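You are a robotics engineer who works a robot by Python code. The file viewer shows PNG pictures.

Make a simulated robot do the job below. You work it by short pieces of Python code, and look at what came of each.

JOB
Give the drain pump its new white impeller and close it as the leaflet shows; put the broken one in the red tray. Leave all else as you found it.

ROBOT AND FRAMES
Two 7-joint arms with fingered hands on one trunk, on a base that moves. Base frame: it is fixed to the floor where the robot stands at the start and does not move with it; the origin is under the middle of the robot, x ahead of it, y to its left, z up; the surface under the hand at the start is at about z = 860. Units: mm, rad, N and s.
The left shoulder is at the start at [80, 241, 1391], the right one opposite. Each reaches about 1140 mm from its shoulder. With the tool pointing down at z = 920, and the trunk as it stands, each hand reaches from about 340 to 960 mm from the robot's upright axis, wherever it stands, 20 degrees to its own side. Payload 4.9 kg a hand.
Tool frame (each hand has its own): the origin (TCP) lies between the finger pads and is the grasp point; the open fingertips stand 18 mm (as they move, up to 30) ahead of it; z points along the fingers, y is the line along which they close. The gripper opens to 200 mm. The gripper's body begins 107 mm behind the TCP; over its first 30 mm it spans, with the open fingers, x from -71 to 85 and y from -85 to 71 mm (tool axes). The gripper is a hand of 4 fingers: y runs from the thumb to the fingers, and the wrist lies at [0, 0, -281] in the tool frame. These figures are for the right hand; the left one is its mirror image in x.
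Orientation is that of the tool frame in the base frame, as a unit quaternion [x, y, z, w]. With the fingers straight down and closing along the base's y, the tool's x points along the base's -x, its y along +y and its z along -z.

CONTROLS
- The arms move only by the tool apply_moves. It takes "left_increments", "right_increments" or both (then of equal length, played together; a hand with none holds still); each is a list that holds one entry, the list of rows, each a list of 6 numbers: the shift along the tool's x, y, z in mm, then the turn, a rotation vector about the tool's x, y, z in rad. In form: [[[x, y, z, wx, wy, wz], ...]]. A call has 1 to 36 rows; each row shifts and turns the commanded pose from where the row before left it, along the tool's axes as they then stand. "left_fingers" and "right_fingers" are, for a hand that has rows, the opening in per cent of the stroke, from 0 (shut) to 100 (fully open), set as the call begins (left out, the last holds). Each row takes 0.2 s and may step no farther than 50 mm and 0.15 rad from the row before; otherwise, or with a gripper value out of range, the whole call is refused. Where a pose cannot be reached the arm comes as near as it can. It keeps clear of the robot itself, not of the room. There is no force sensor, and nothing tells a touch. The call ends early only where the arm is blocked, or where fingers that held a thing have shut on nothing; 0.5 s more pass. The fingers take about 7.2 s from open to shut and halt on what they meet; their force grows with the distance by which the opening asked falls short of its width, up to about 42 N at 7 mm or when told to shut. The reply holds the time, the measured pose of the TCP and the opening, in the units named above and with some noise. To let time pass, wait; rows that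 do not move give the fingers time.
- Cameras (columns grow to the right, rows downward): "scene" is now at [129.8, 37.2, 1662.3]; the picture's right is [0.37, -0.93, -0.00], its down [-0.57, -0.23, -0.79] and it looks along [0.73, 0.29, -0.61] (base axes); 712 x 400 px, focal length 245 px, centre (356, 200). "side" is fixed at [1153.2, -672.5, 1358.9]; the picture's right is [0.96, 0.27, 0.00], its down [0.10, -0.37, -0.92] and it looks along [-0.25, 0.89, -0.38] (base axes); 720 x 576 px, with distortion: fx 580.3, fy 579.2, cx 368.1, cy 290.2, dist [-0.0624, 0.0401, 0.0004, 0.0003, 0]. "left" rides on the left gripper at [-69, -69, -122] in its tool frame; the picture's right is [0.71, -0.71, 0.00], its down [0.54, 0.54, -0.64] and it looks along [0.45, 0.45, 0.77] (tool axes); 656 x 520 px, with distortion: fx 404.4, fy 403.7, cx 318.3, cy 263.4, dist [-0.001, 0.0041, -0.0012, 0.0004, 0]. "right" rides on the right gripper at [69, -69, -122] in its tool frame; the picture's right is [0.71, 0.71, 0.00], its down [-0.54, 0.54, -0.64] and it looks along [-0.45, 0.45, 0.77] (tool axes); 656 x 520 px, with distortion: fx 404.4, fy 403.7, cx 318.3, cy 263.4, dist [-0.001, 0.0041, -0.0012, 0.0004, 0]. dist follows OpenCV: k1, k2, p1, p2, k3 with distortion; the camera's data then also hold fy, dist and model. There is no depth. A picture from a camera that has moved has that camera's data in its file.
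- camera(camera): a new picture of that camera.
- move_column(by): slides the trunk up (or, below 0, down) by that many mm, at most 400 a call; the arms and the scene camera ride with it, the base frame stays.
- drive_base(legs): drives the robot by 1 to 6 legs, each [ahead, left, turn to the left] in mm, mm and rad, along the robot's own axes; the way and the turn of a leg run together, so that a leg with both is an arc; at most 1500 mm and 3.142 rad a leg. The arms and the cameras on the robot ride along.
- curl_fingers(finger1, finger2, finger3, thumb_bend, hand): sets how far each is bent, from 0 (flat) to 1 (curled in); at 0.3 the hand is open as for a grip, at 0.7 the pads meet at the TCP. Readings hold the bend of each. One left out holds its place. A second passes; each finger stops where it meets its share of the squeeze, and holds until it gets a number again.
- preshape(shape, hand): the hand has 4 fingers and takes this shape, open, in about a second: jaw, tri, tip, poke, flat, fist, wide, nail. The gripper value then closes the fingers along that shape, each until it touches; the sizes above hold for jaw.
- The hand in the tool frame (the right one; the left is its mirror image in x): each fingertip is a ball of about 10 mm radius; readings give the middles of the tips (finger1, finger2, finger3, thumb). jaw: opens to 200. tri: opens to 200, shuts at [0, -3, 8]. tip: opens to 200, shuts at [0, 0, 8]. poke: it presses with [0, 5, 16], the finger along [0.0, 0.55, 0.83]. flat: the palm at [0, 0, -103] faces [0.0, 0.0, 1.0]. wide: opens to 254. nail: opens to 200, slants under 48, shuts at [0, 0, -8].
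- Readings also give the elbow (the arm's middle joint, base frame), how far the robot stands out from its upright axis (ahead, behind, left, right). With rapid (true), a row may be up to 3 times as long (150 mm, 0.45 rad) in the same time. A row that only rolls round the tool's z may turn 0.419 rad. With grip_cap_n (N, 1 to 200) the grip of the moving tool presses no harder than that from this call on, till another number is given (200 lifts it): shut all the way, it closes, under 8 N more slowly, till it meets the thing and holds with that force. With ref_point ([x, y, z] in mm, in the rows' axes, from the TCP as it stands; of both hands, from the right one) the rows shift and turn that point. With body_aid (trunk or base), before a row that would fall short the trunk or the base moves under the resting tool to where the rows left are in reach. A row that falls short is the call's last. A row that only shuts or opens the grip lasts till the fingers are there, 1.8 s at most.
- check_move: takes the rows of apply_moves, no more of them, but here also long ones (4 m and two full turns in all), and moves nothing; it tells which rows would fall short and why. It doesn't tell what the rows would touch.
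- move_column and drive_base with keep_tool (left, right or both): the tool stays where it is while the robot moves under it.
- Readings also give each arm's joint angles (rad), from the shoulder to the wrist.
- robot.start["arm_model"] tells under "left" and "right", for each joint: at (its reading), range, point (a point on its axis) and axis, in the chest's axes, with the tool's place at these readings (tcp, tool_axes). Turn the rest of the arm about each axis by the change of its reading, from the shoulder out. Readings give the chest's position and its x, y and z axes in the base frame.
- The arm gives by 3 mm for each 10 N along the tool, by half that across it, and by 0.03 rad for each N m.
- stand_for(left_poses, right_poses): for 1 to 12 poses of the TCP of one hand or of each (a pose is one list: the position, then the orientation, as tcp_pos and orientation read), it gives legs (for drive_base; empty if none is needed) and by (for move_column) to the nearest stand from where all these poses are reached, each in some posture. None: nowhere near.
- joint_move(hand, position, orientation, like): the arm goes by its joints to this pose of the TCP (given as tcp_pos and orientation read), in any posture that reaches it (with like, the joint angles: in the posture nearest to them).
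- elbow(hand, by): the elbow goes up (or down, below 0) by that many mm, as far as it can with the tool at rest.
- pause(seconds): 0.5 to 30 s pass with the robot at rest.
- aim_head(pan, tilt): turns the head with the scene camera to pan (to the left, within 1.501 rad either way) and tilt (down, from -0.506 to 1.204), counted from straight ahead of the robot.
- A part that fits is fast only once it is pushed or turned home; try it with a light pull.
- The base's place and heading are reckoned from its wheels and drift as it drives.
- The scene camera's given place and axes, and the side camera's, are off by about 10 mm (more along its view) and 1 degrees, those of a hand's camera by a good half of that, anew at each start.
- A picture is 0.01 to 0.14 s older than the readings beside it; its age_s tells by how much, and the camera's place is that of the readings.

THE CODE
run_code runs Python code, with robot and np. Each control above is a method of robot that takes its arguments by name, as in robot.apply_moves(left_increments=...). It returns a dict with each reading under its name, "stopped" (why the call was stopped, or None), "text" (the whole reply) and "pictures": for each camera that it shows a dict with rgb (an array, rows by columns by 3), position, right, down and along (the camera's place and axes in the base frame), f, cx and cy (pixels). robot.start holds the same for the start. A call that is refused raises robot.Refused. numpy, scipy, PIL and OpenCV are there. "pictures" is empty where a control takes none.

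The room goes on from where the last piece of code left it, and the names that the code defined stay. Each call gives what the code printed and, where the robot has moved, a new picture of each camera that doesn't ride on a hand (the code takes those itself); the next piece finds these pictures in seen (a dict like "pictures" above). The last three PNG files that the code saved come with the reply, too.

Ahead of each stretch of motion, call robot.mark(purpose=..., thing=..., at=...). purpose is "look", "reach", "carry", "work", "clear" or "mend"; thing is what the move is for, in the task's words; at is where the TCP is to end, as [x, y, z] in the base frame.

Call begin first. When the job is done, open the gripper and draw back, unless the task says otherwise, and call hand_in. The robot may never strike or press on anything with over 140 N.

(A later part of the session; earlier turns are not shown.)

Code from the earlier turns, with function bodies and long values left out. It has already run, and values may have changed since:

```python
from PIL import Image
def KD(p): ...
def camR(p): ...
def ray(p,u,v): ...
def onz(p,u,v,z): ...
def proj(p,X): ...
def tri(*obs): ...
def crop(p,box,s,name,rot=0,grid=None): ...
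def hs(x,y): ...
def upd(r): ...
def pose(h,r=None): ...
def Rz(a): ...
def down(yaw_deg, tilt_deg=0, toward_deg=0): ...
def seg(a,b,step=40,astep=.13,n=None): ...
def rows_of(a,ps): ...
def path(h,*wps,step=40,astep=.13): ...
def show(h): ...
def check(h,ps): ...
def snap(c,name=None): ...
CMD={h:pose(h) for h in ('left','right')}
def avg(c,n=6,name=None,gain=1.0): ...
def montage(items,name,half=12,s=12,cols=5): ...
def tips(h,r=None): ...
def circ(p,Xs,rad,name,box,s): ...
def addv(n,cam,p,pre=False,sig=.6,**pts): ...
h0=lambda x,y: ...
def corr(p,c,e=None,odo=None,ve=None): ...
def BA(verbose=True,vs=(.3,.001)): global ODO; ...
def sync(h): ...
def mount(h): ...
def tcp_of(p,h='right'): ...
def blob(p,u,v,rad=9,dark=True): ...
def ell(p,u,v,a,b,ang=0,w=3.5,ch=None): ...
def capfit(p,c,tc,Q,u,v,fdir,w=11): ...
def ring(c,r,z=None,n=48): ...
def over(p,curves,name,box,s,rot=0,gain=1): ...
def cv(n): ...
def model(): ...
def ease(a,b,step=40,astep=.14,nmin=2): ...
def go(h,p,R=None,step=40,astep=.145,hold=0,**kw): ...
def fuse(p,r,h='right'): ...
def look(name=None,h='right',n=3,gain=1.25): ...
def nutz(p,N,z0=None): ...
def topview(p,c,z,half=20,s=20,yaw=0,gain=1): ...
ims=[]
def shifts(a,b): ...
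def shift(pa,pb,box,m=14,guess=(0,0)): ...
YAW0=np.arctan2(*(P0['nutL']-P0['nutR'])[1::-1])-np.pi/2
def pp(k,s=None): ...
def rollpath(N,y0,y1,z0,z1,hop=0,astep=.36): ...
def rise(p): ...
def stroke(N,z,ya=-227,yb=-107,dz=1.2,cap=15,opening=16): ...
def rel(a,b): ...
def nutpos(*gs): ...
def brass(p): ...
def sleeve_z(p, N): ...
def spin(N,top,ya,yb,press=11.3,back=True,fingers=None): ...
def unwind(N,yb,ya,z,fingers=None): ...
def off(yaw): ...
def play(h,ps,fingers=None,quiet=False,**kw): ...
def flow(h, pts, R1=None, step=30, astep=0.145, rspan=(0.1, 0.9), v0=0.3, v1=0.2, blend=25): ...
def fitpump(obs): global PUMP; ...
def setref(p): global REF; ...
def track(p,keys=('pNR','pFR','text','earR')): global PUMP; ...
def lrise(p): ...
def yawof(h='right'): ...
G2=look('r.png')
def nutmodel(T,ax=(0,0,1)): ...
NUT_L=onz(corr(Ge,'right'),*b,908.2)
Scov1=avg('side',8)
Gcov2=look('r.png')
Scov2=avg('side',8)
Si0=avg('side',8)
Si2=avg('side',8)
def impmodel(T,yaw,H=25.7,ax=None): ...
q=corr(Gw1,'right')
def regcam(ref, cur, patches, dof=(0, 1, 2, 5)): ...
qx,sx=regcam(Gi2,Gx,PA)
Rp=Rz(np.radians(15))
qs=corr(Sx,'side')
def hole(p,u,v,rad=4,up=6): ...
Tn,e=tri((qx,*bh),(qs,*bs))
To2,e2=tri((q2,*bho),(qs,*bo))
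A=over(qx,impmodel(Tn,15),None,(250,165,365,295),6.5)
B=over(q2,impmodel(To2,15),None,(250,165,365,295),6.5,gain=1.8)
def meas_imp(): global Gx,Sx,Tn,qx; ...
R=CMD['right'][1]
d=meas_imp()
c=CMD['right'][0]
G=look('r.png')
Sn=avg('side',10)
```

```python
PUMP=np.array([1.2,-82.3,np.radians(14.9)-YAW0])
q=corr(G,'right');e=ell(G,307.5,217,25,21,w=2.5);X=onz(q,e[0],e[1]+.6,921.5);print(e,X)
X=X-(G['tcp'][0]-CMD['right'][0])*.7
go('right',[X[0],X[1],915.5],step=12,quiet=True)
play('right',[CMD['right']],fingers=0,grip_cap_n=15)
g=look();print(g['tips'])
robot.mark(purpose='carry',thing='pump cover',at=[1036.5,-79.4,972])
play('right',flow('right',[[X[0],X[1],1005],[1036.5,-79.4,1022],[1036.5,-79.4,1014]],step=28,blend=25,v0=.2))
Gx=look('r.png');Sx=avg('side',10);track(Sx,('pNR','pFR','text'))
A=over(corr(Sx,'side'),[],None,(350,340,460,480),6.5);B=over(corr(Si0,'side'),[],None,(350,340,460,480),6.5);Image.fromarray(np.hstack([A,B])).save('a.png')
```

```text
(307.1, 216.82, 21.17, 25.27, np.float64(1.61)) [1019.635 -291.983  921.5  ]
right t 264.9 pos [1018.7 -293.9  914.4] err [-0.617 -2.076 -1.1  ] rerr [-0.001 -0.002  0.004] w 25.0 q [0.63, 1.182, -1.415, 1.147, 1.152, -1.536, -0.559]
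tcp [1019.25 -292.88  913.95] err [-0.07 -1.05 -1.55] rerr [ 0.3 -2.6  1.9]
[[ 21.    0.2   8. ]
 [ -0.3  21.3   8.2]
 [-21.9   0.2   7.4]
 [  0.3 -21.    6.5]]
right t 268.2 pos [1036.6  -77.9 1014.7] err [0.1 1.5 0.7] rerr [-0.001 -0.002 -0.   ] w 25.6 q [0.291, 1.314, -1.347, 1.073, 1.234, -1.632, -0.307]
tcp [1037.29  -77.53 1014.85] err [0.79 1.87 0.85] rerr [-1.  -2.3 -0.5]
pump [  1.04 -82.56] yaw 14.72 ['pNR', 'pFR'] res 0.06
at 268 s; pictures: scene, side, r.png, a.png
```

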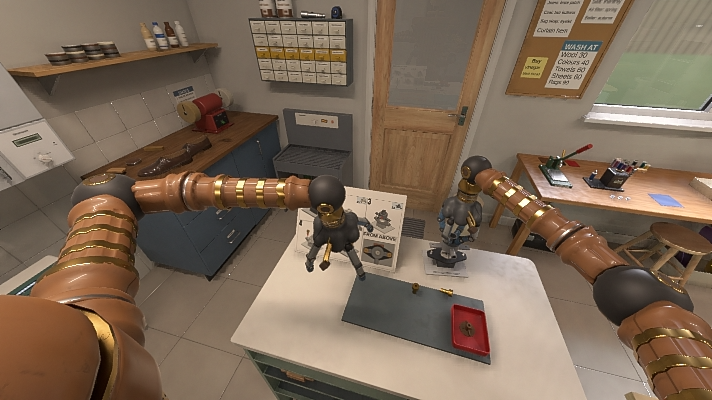

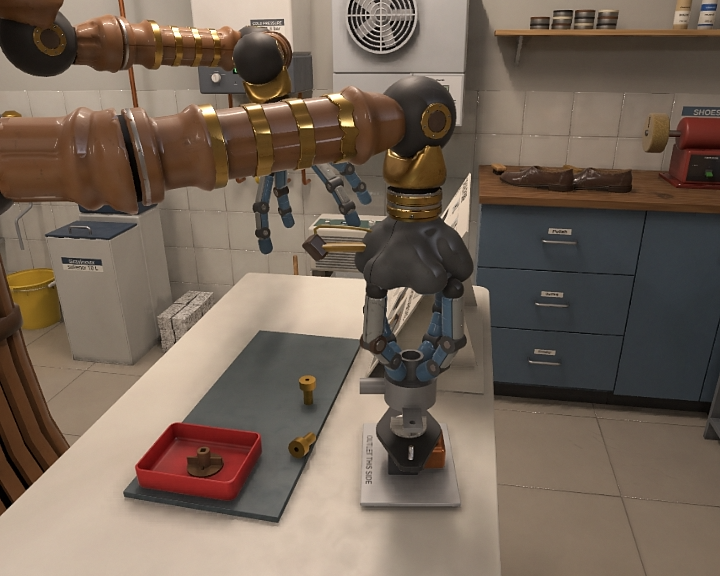

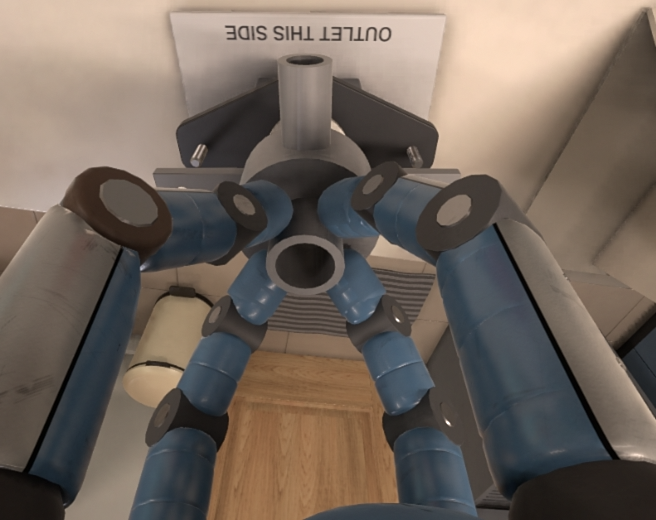

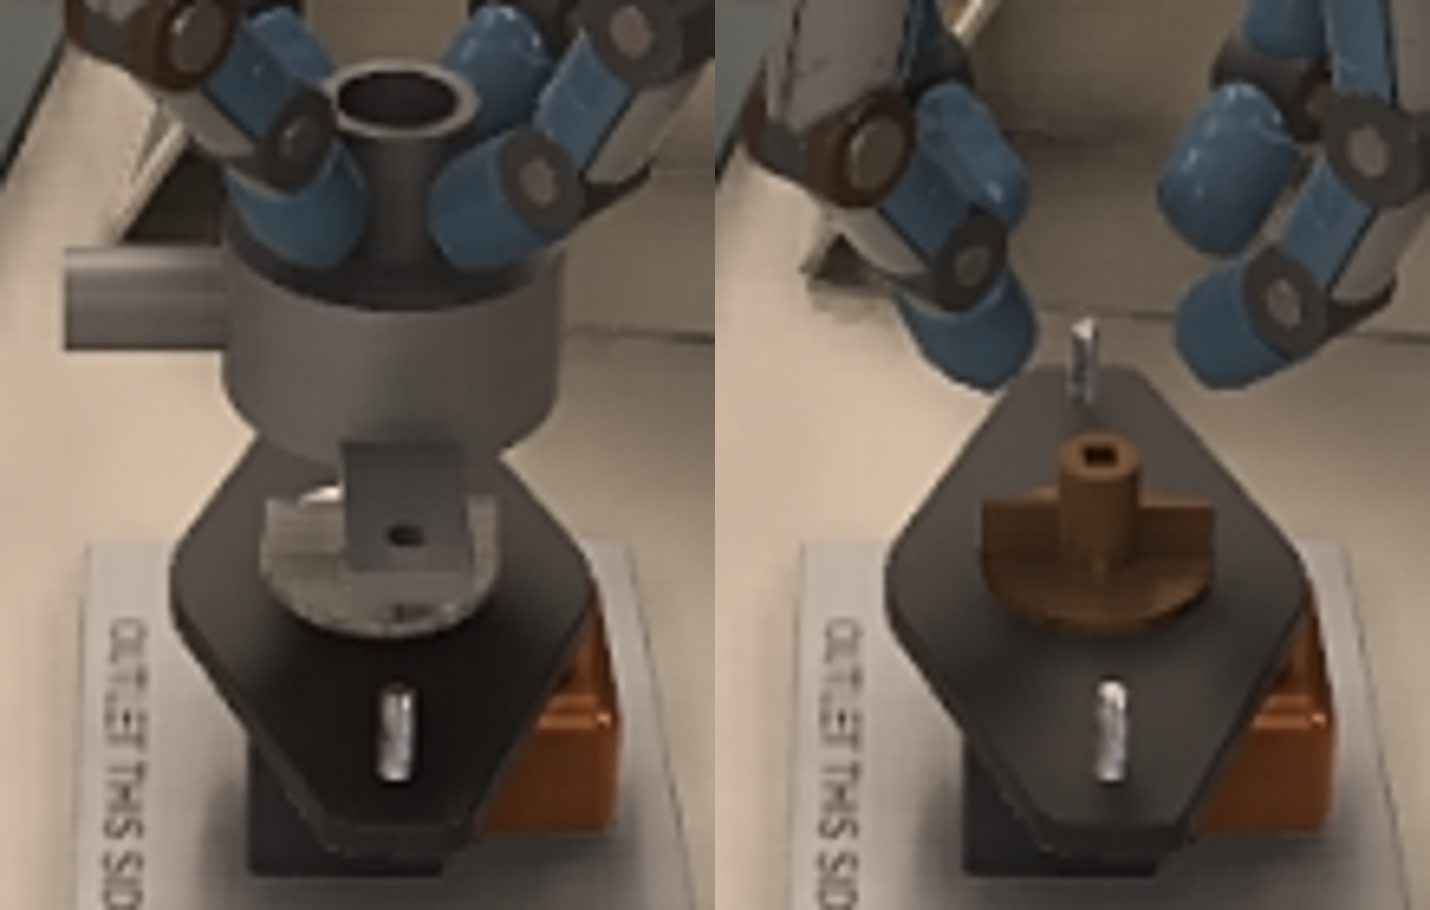

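```python
PC=[((212,36,275,60),867.5),((336,36,408,60),867.5),((145,17,170,42),867.5),((448,17,473,42),867.5),((185,115,235,150),916.5),((380,115,430,150),916.5)]
def meas_cov():
    global Gx,Sx,qx
    Gx=look('r.png');Sx=avg('side',10);qx,sx=regcam(Gcov2,Gx,PC);qr=corr(Gcov2,'right')
    er=ell(Gcov2,304.5,263,29,23,w=2.5);ex=ell(Gx,305,265,29,23,w=2.5)
    sr=hole(Scov2,408.6,381.5,11);g=onz(qx,ex[0],ex[1],Gx['tcp'][0][2]+6.5);sxx=hole(Sx,*proj(qs,g)[0],11)
    Tr,e1=tri((qr,*er[:2]),(qs,*sr));Tx,e2=tri((qx,*ex[:2]),(qs,*sxx));d=Rp.inv().apply(Tx-Tr);print('inlet',e1,e2,d.round(2))
    return d,Tr,Tx
d,Tr,Tx=meas_cov()
c=CMD['right'][0]-Rp.apply([d[0],d[1],0])*.8;c[2]-=d[2]-13
go('right',c,step=7,hold=1)
d,Tr,Tx=meas_cov()
qr=corr(Gcov2,'right')
ims=[np.hstack([topview(qq,np.r_[To2[:2],0]+Rp.apply([0,s*60,0]),T[2]-55,18,14,np.radians(15),1.3) for s in (1,-1)]) for qq,T in ((qr,Tr),(qx,Tx))]
Image.fromarray(np.vstack(ims)).save('a.png')
A=over(corr(Sx,'side'),[],None,(385,420,435,475),13);B=over(corr(Scov2,'side'),[],None,(385,420,435,475),13);Image.fromarray(np.vstack([A,B])).save('b.png')
```

```text
tcp [1037.29  -77.53 1014.85] err [0.79 1.87 0.85] rerr [-1.  -2.3 -0.5]
reg [-1.26  0.15 -0.27] [-1.  -3.2  1.7] rms 0.22
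Traceback (most recent call last):
  File "code71", line 10, in <module>
    d,Tr,Tx=meas_cov()
            ~~~~~~~~^^
  File "code71", line 7, in meas_cov
    sr=hole(Scov2,408.6,381.5,11);g=onz(qx,ex[0],ex[1],Gx['tcp'][0][2]+6.5);sxx=hole(Sx,*proj(qs,g)[0],11)
  File "code60", line 12, in hole
    L,_=label(g<lo+(best-lo)*.6);Y,X=np.nonzero(L==L[j,i]);return round(u0+(X.mean()+.5)/up-.5,2),round(v0+(Y.mean()+.5)/up-.5,2)
                    ~~~~^~~
TypeError: unsupported operand type(s) for -: 'NoneType' and 'float'
at 268 s; pictures: r.png
```

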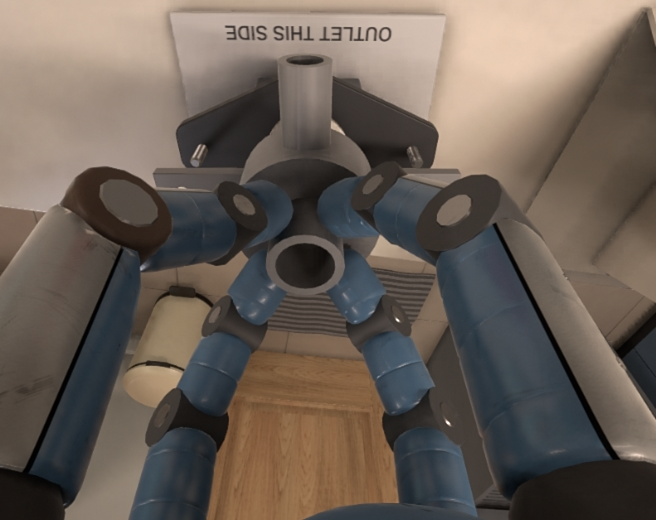

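```python
def meas_cov():
    global Gx,Sx,qx
    Gx=look('r.png');Sx=avg('side',10);qx,sx=regcam(Gcov2,Gx,PC);qr=corr(Gcov2,'right')
    er=ell(Gcov2,304.5,263,29,23,w=2.5);ex=ell(Gx,305,265,29,23,w=2.5)
    sr=np.array([408.7,381.4]);g=onz(qx,ex[0],ex[1],Gx['tcp'][0][2]+6.5);sh=shift(Scov2,Sx,(401,376,420,389),4,proj(qs,g)[0]-sr);sxx=sr+sh[0]
    Tr,e1=tri((qr,*er[:2]),(qs,*sr));Tx,e2=tri((qx,*ex[:2]),(qs,*sxx));d=Rp.inv().apply(Tx-Tr);print('inlet',er,ex,sh,e1,e2,d.round(2))
    return d,Tr,Tx
d,Tr,Tx=meas_cov()
assert np.abs(d[:2]).max()<4 and 30<d[2]<40
c=CMD['right'][0]-Rp.apply([d[0],d[1],0])*.7;c[2]-=d[2]-13
go('right',c,step=7,hold=1)
d,Tr,Tx=meas_cov()
qr=corr(Gcov2,'right')
ims=[np.hstack([topview(qq,np.r_[To2[:2],0]+Rp.apply([0,s*60,0]),T[2]-55,18,14,np.radians(15),1.3) for s in (1,-1)]) for qq,T in ((qr,Tr),(qx,Tx))]
Image.fromarray(np.vstack(ims)).save('a.png')
A=over(corr(Sx,'side'),[],None,(385,420,435,475),13);B=over(corr(Scov2,'side'),[],None,(385,420,435,475),13);Image.fromarray(np.vstack([A,B])).save('b.png')
```

```text
tcp [1037.29  -77.53 1014.85] err [0.79 1.87 0.85] rerr [-1.  -2.3 -0.5]
reg [-1.26  0.16 -0.27] [-1.  -3.2  1.7] rms 0.22
inlet (303.34, 262.86, 23.06, 29.89, np.float64(1.62)) (304.76, 265.4, 22.67, 29.84, np.float64(1.6)) (array([  2.07, -26.82]), 0.905) [0.4, 0.4] [1.3, 1.3] [ 1.13  3.07 34.9 ]
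right t 269.5 pos [1036.5  -81.5  992.2] err [0.211 0.181 0.099] rerr [-0.001 -0.002  0.002] w 25.6 q [0.295, 1.286, -1.354, 1.065, 1.213, -1.607, -0.319]
tcp [1036.47  -81.79  991.91] err [ 0.18 -0.11 -0.19] rerr [-0.8 -2.4  1.8]
reg [-0.45  0.76 -0.63] [-1.6 -0.5  0.7] rms 0.19
inlet (303.34, 262.86, 23.06, 29.89, np.float64(1.62)) (304.75, 265.42, 22.65, 29.84, np.float64(1.6)) (array([ 0.48, -7.24]), 0.965) [0.4, 0.4] [0.6, 0.6] [ 0.17 -0.69 10.53]
at 270 s; pictures: scene, side, r.png, a.png, b.png
```

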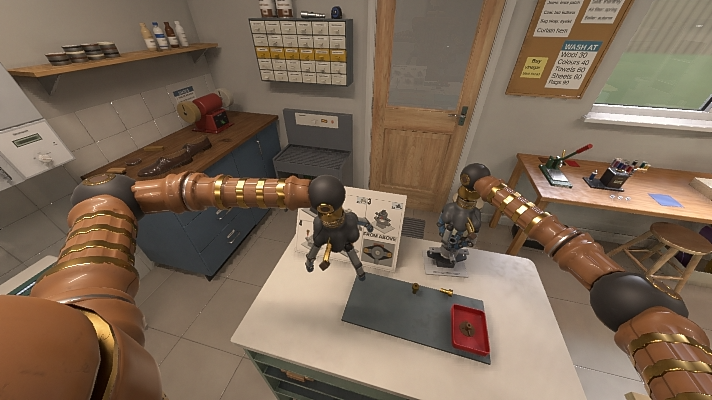

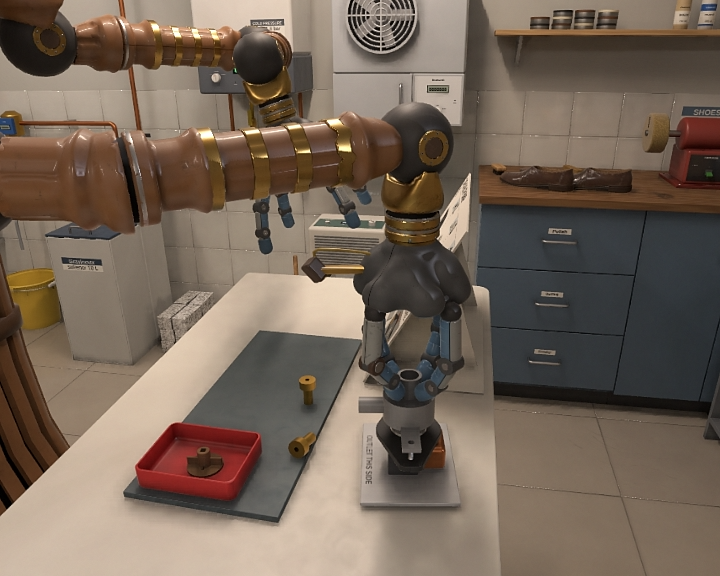

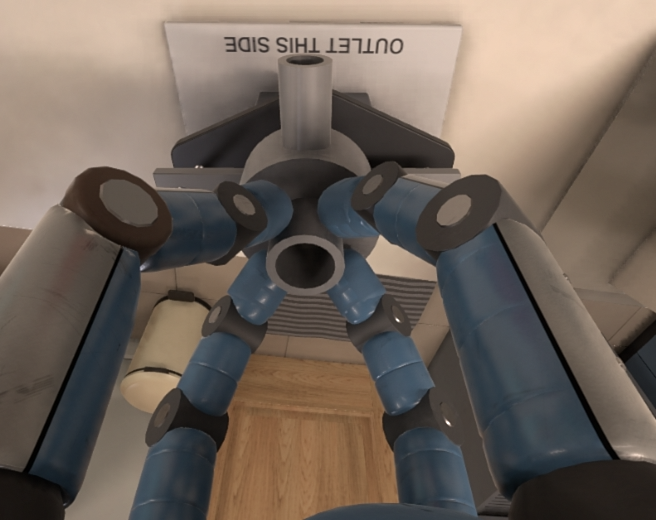

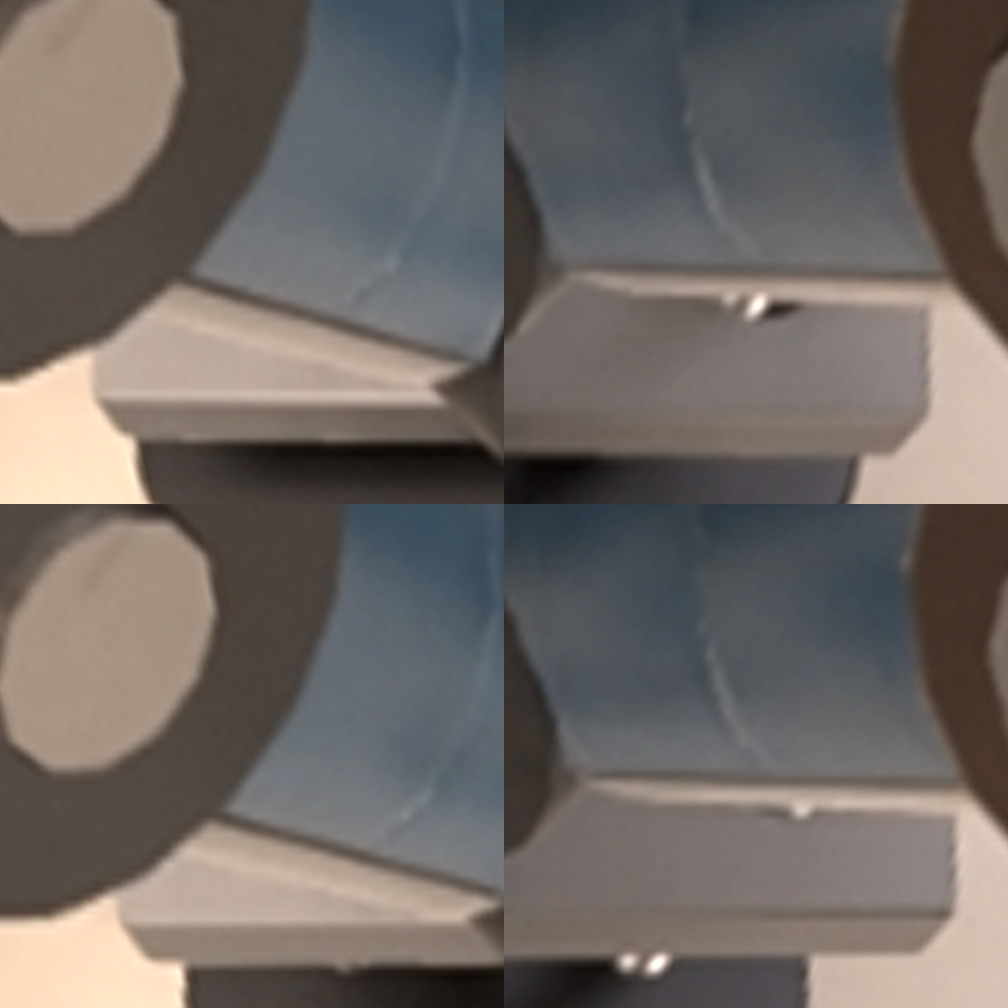

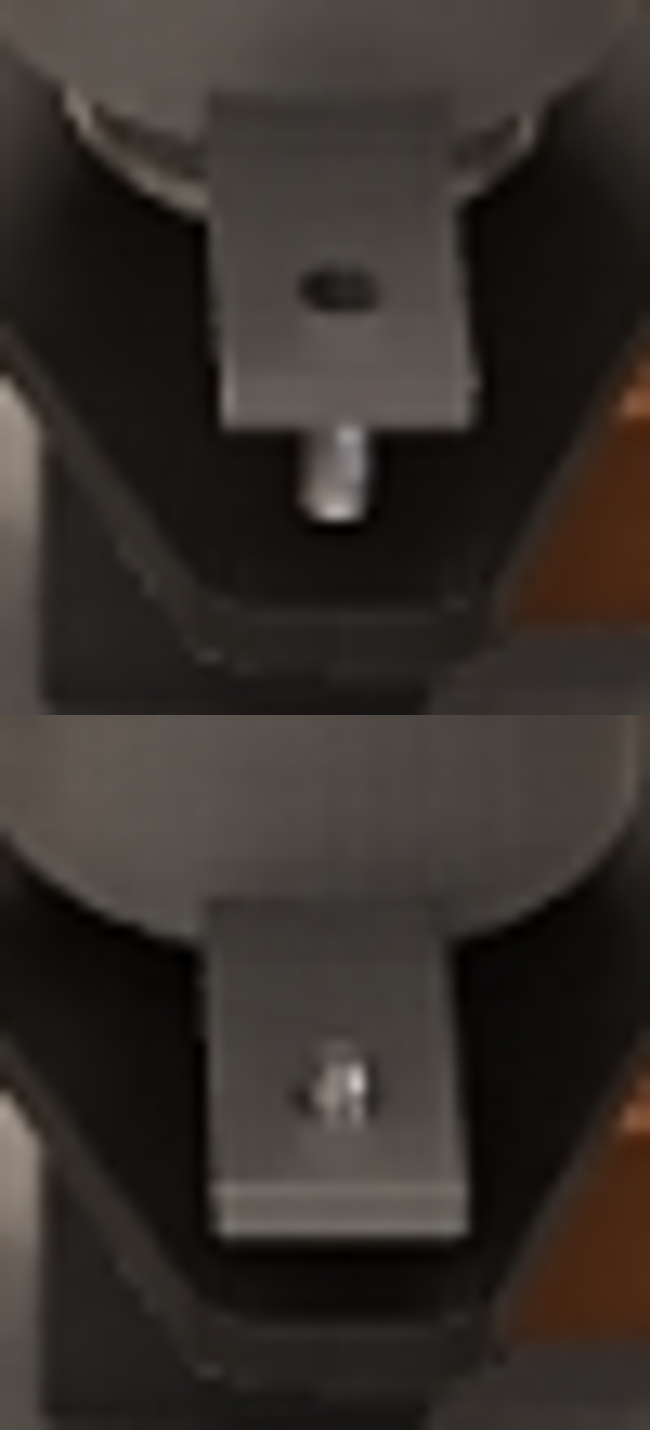

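```python
c=CMD['right'][0]+Rp.apply([.2,1.6,0]);R=down(-30.8)
play('right',[(c-[0,0,k],R) for k in (0,.5,2,4,6,8)])
d,Tr,Tx=meas_cov()
ims=[np.hstack([topview(qq,np.r_[To2[:2],0]+Rp.apply([0,s*60,0]),T[2]-55,18,14,np.radians(15),1.3) for s in (1,-1)]) for qq,T in ((qr,Tr),(qx,Tx))]
Image.fromarray(np.vstack(ims)).save('a.png')
crop(Sx,(360,360,460,480),8,'b.png')
```

```text
right t 271.0 pos [1034.1  -79.4  984.3] err [-1.968  0.684  0.199] rerr [-0.002 -0.001 -0.001] w 25.5 q [0.288, 1.276, -1.356, 1.058, 1.204, -1.602, -0.304]
tcp [1034.81  -79.17  984.77] err [-1.26  0.91  0.67] rerr [-1.5 -2.2 -0.2]
reg [ 0.28  0.52 -0.93] [-1.3  1.7  1.5] rms 0.18
inlet (303.34, 262.86, 23.06, 29.89, np.float64(1.62)) (305.27, 265.07, 22.82, 29.89, np.float64(1.59)) (array([-0.21, -3.6 ]), 0.949) [0.4, 0.4] [0.8, 0.8] [-0.46  2.12  3.55]
at 271 s; pictures: scene, side, r.png, a.png, b.png
```

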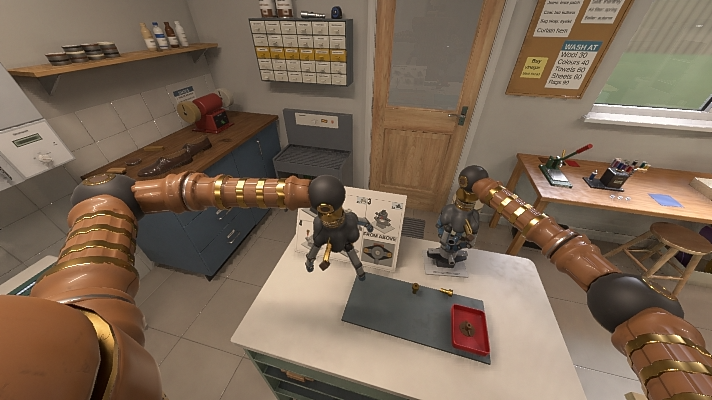

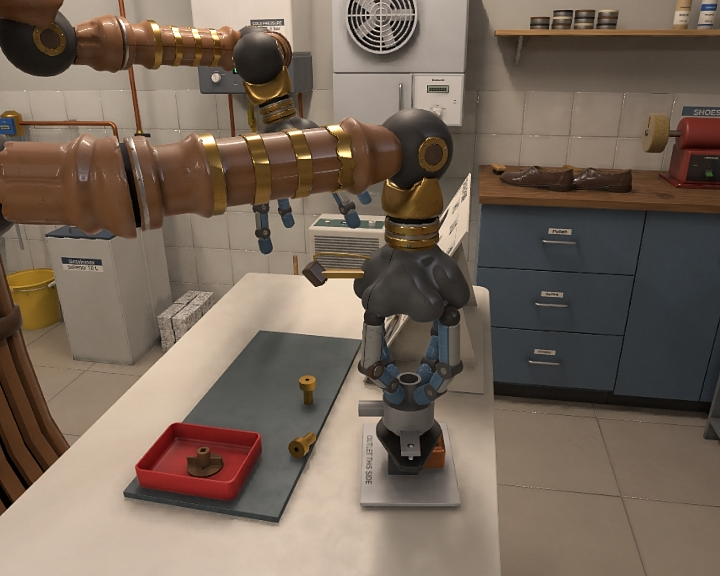

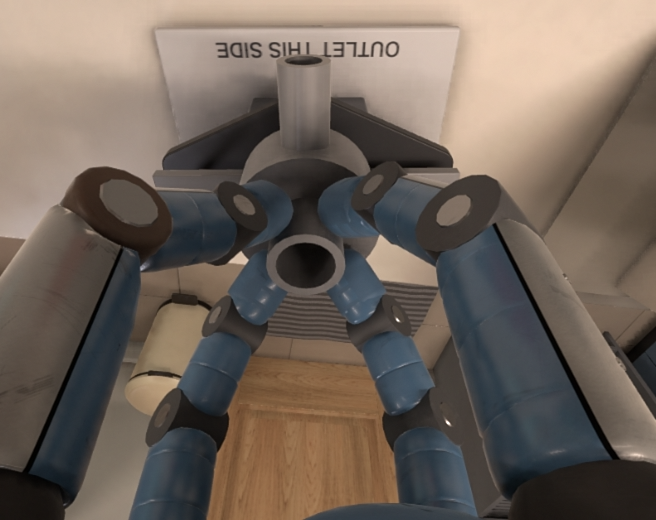

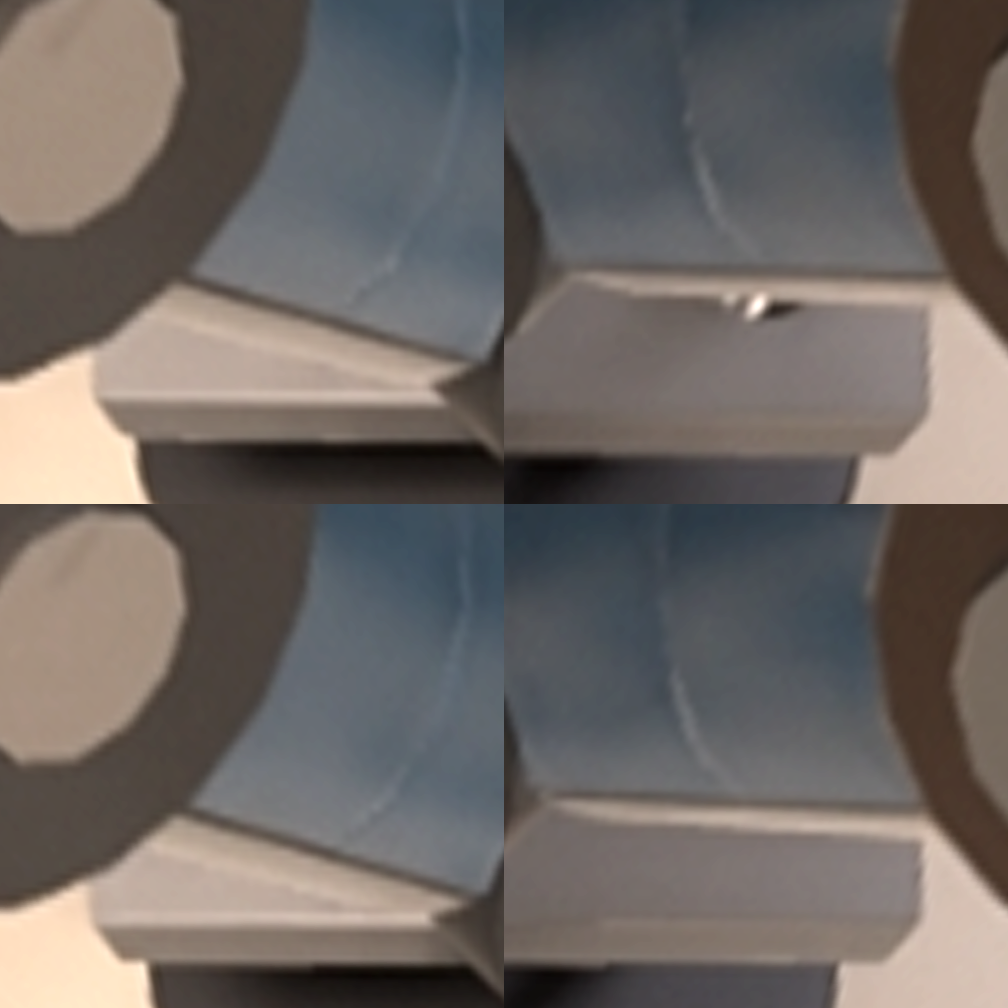

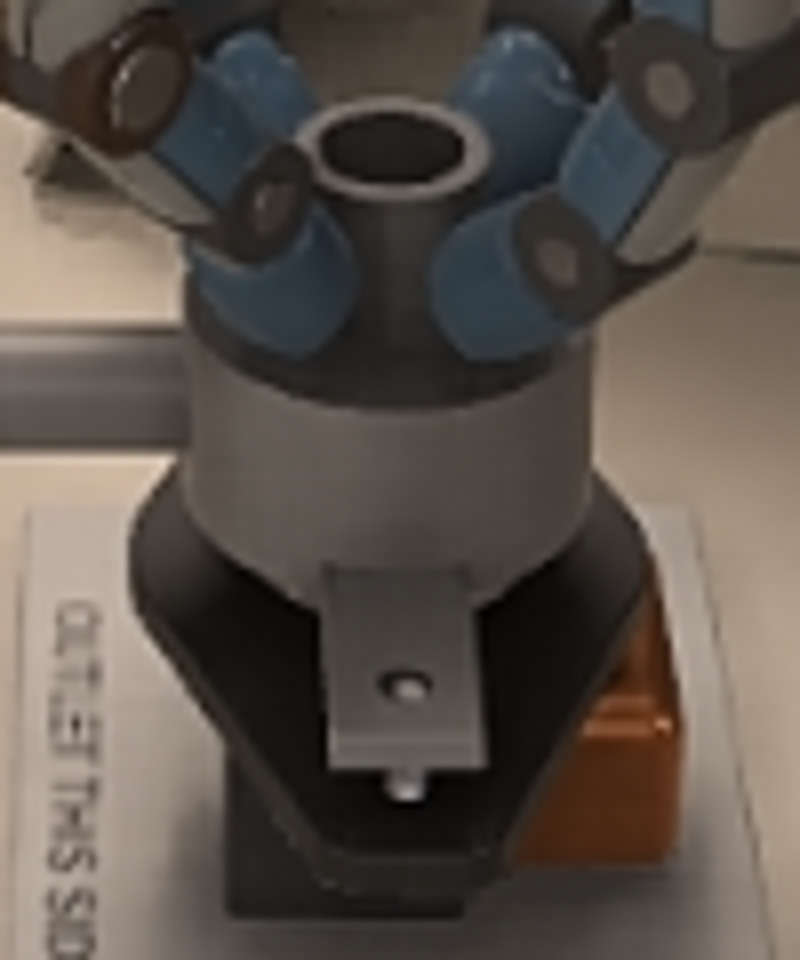

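```python
robot.mark(purpose='work',thing='pump cover',at=[1036,-80,971])
c=CMD['right'][0]+Rp.apply([.5,-.7,0])
play('right',[(c-[0,0,k],R) for k in (1.5,4.5,7.5,10.5,13,15,16.5)])
d,Tr,Tx=meas_cov()
print(shift(Scov1,Sx,(400,382,420,395),4),shift(Scov1,Sx,(396,456,424,470),4))
A=over(corr(Sx,'side'),[],None,(360,370,455,480),8);B=over(corr(Scov1,'side'),[],None,(360,370,455,480),8);Image.fromarray(np.hstack([A,B])).save('b.png')
```

```text
right t 272.7 pos [1036.6  -79.7  970.9] err [-0.132  0.93   3.299] rerr [ 0.001 -0.004  0.001] w 26.0 q [0.281, 1.262, -1.356, 1.035, 1.192, -1.583, -0.319]
tcp [1036.31  -79.99  970.47] err [-0.43  0.64  2.87] rerr [-0.5 -4.1  2. ]
reg [0.68 0.37 0.55] [-1.4  3.7  1. ] rms 0.23
inlet (303.34, 262.86, 23.06, 29.89, np.float64(1.62)) (304.76, 267.34, 22.61, 29.92, np.float64(1.61)) (array([0.81, 5.86]), 0.984) [0.4, 0.4] [0.4, 0.4] [ 1.25  0.41 -8.61]
(array([0.49, 0.41]), 0.96) (array([-0.58,  0.38]), 0.97)
at 273 s; pictures: scene, side, r.png, b.png
```

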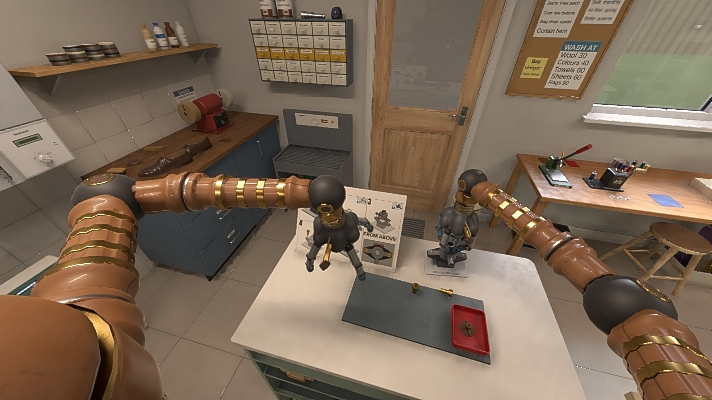

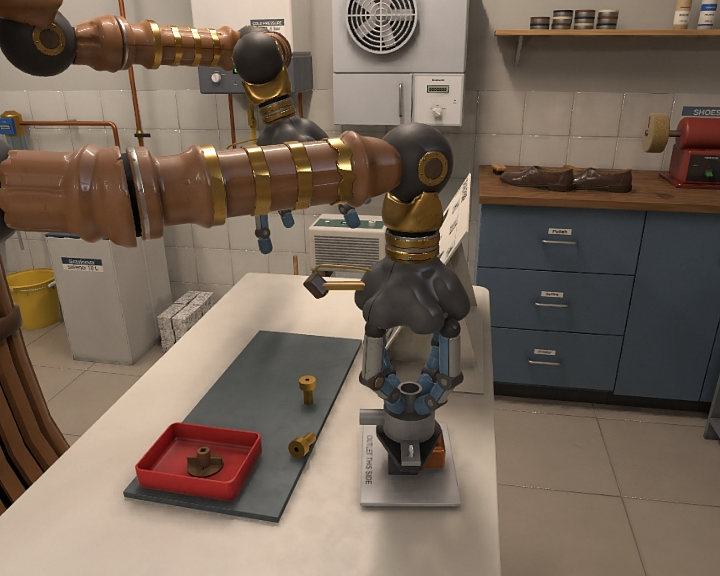

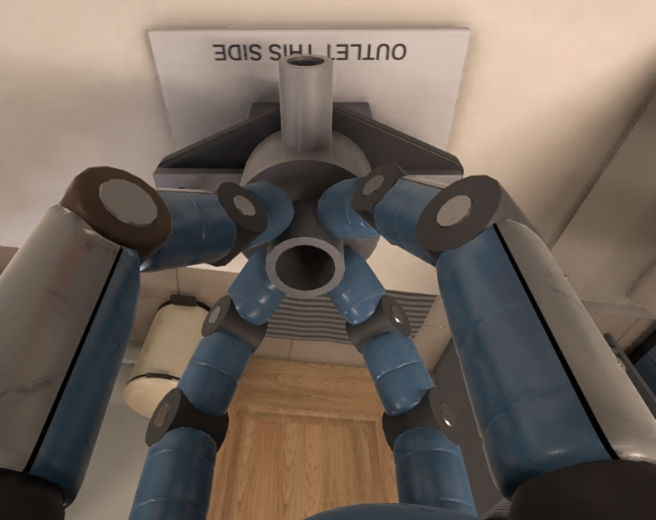

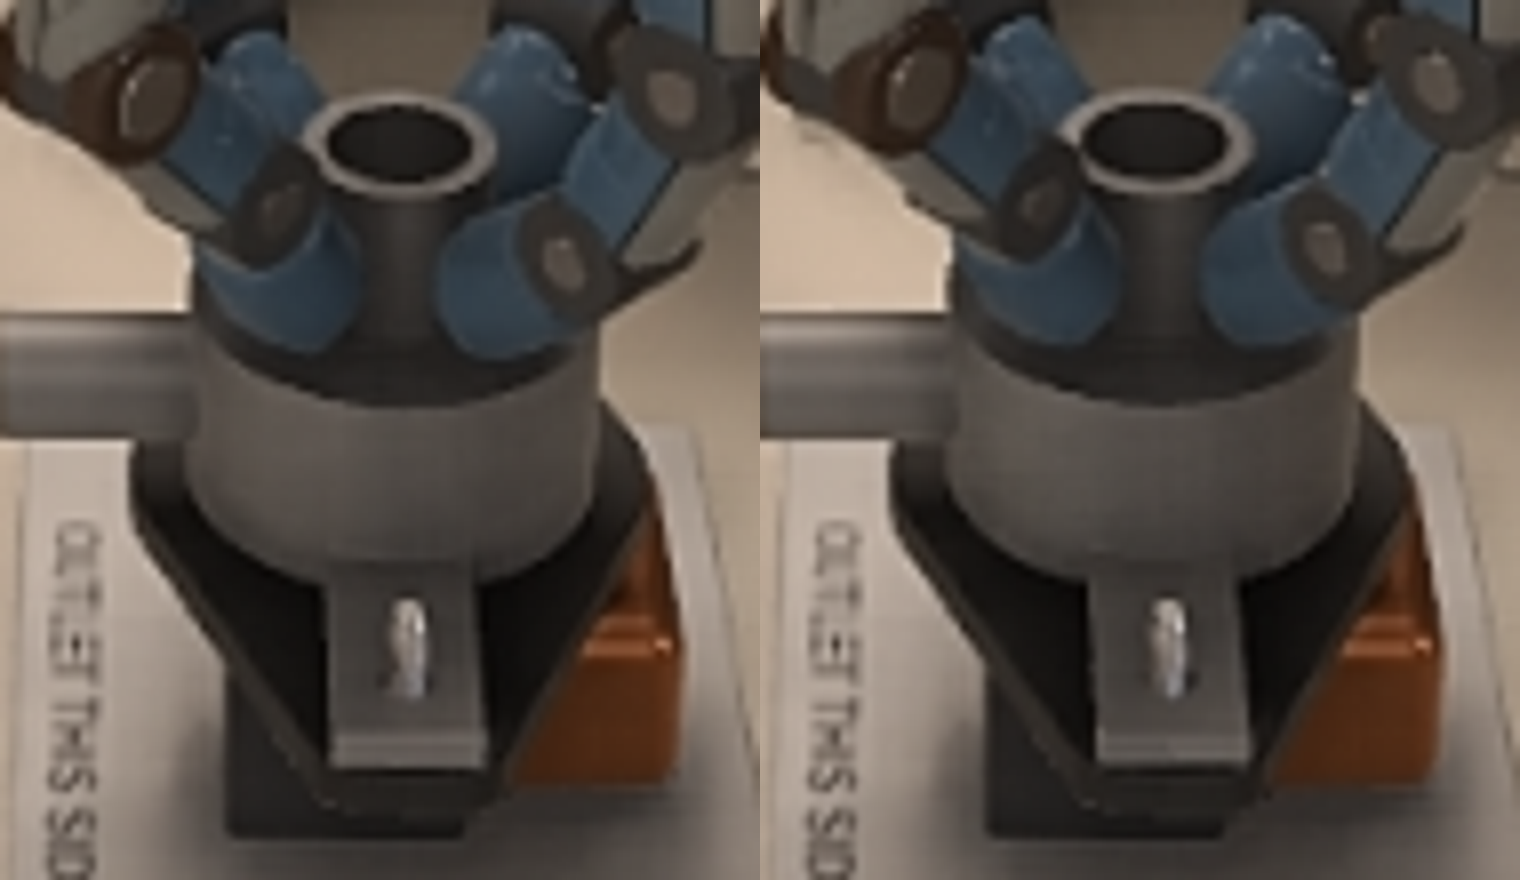

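```python
robot.mark(purpose='clear',thing='pump cover',at=[1036,-80,1010])
c=CMD['right'][0]
play('right',[(c+[0,0,k],R) for k in (1.5,3,3.5)],fingers=21,quiet=True)
Gcov4=look();Scov4=avg('side',10)
robot.mark(purpose='reach',thing='left thumb nut',at=[864.8,9.8,909])
c=CMD['right'][0]
play('right',flow('right',[[c[0],c[1],1018],[864.8,9.8,985],[864.8,9.8,938]],down(-30),step=28,blend=22),fingers=19)
G=look('r.png');Sn=avg('side',10);track(Sn,('pNR','pFR','text'))
q=corr(G,'right');b=blob(G,*proj(q,NUT_L)[0],11);X=onz(q,*b,908.2);print(b,X)
X=X-(G['tcp'][0]-CMD['right'][0])*.8
go('right',[X[0],X[1],908.8+X[2]-908.2],step=11,quiet=True)
g=look();print(blob(g,307,254,12))
play('right',[CMD['right']],fingers=0,grip_cap_n=12)
g=look('r.png');print(g['tips'],blob(g,307,254,12))
```

```text
tcp [1036.79  -80.45  970.9 ] err [ 0.06  0.18 -0.2 ] rerr [ 0.2 -1.6 -0.6]
right t 277.1 pos [864.3  11.6 939.7] err [-0.5  1.8  1.7] rerr [ 0.001 -0.002  0.002] w 38.4 q [0.382, 1.119, -1.47, 1.593, 1.114, -1.665, 0.113]
tcp [864.31  12.06 938.85] err [-0.49  2.26  0.85] rerr [ 2.6 -3.6  2.2]
pump [  1.28 -82.46] yaw 14.77 ['pNR', 'pFR', 'text'] res 0.17
(np.float64(306.3), np.float64(214.75)) [864.824  11.718 908.2  ]
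tcp [863.76  10.7  908.82] err [-1.46  0.79  0.69] rerr [ 1.9 -3.4  1.1]
(np.float64(303.0), np.float64(258.44))
right t 279.8 pos [863.1  10.3 909.4] err [-2.12   0.387  1.276] rerr [ 0.001 -0.002  0.002] w 20.3 q [0.382, 1.093, -1.503, 1.564, 1.086, -1.621, 0.101]
tcp [863.9   10.59 908.84] err [-1.32  0.67  0.72] rerr [ 1.7 -3.7  1.1]
[[ 18.4  -0.6   8.2]
 [ -1.   18.1   8. ]
 [-20.1  -1.    7.9]
 [ -0.7 -19.7   7.9]] (np.float64(302.77), np.float64(258.06))
at 280 s; pictures: scene, side, r.png
```

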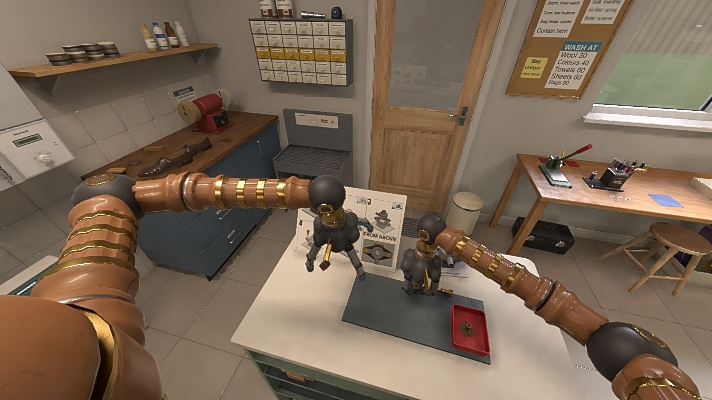

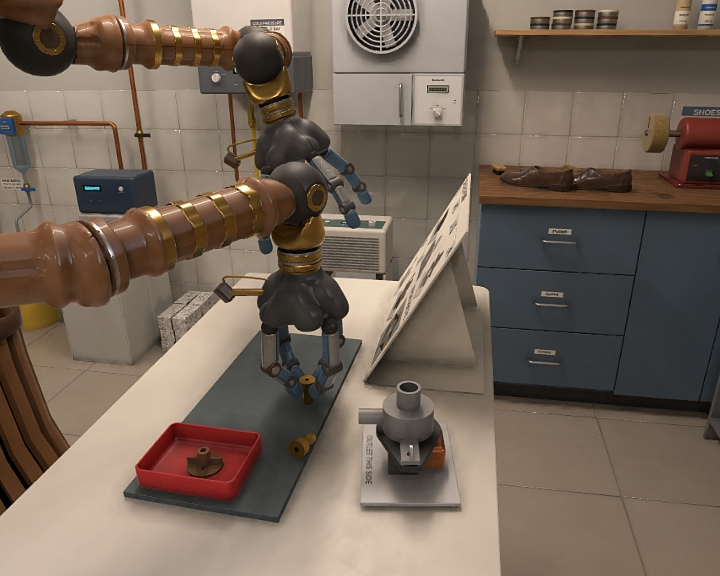

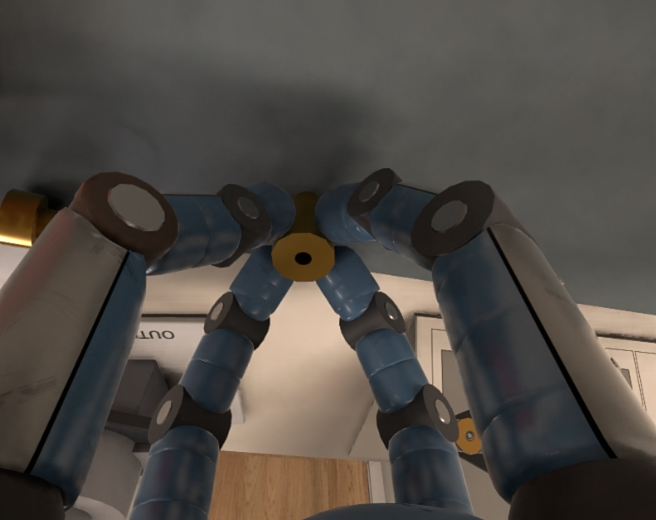

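```python
GL_ref=G2;N=pp('nutL');print(N)
robot.mark(purpose='carry',thing='left thumb nut',at=[float(N[0]),float(N[1]),968])
c=CMD['right'][0];o=Rp.apply([-1,1.3,0])
play('right',flow('right',[[c[0],c[1],955],[950,-8,1000],[N[0]+o[0],N[1]+o[1],1004],[N[0]+o[0],N[1]+o[1],997]],step=19,blend=25,v0=.2))
GN=look('r.png');SN=avg('side',10);print(GN['tips'],blob(GN,303,258,12))
crop(GN,(250,130,365,290),7,'a.png',grid=10);crop(SN,(370,325,445,400),12,'b.png',grid=10)
print(proj(corr(GN,'right'),[[N[0],N[1],z] for z in (923,935.5)]))
```

```text
[1021.18   -21.483  963.578]
right t 283.2 pos [1017.9  -18.9  996.4] err [-1.977  1.586 -0.6  ] rerr [ 0.001 -0.002  0.002] w 21.5 q [0.216, 1.279, -1.339, 1.075, 1.203, -1.62, -0.236]
tcp [1018.72  -19.4   995.17] err [-1.16  1.09 -1.83] rerr [ 1.6 -2.2  2.2]
[[ 18.5   0.2   6.9]
 [ -0.2  18.7   8.1]
 [-20.7  -0.6   8.3]
 [  0.7 -20.4   7. ]] (np.float64(303.58), np.float64(258.74))
[[303.948 173.558]
 [303.29  185.344]]
at 283 s; pictures: scene, side, r.png, a.png, b.png
```

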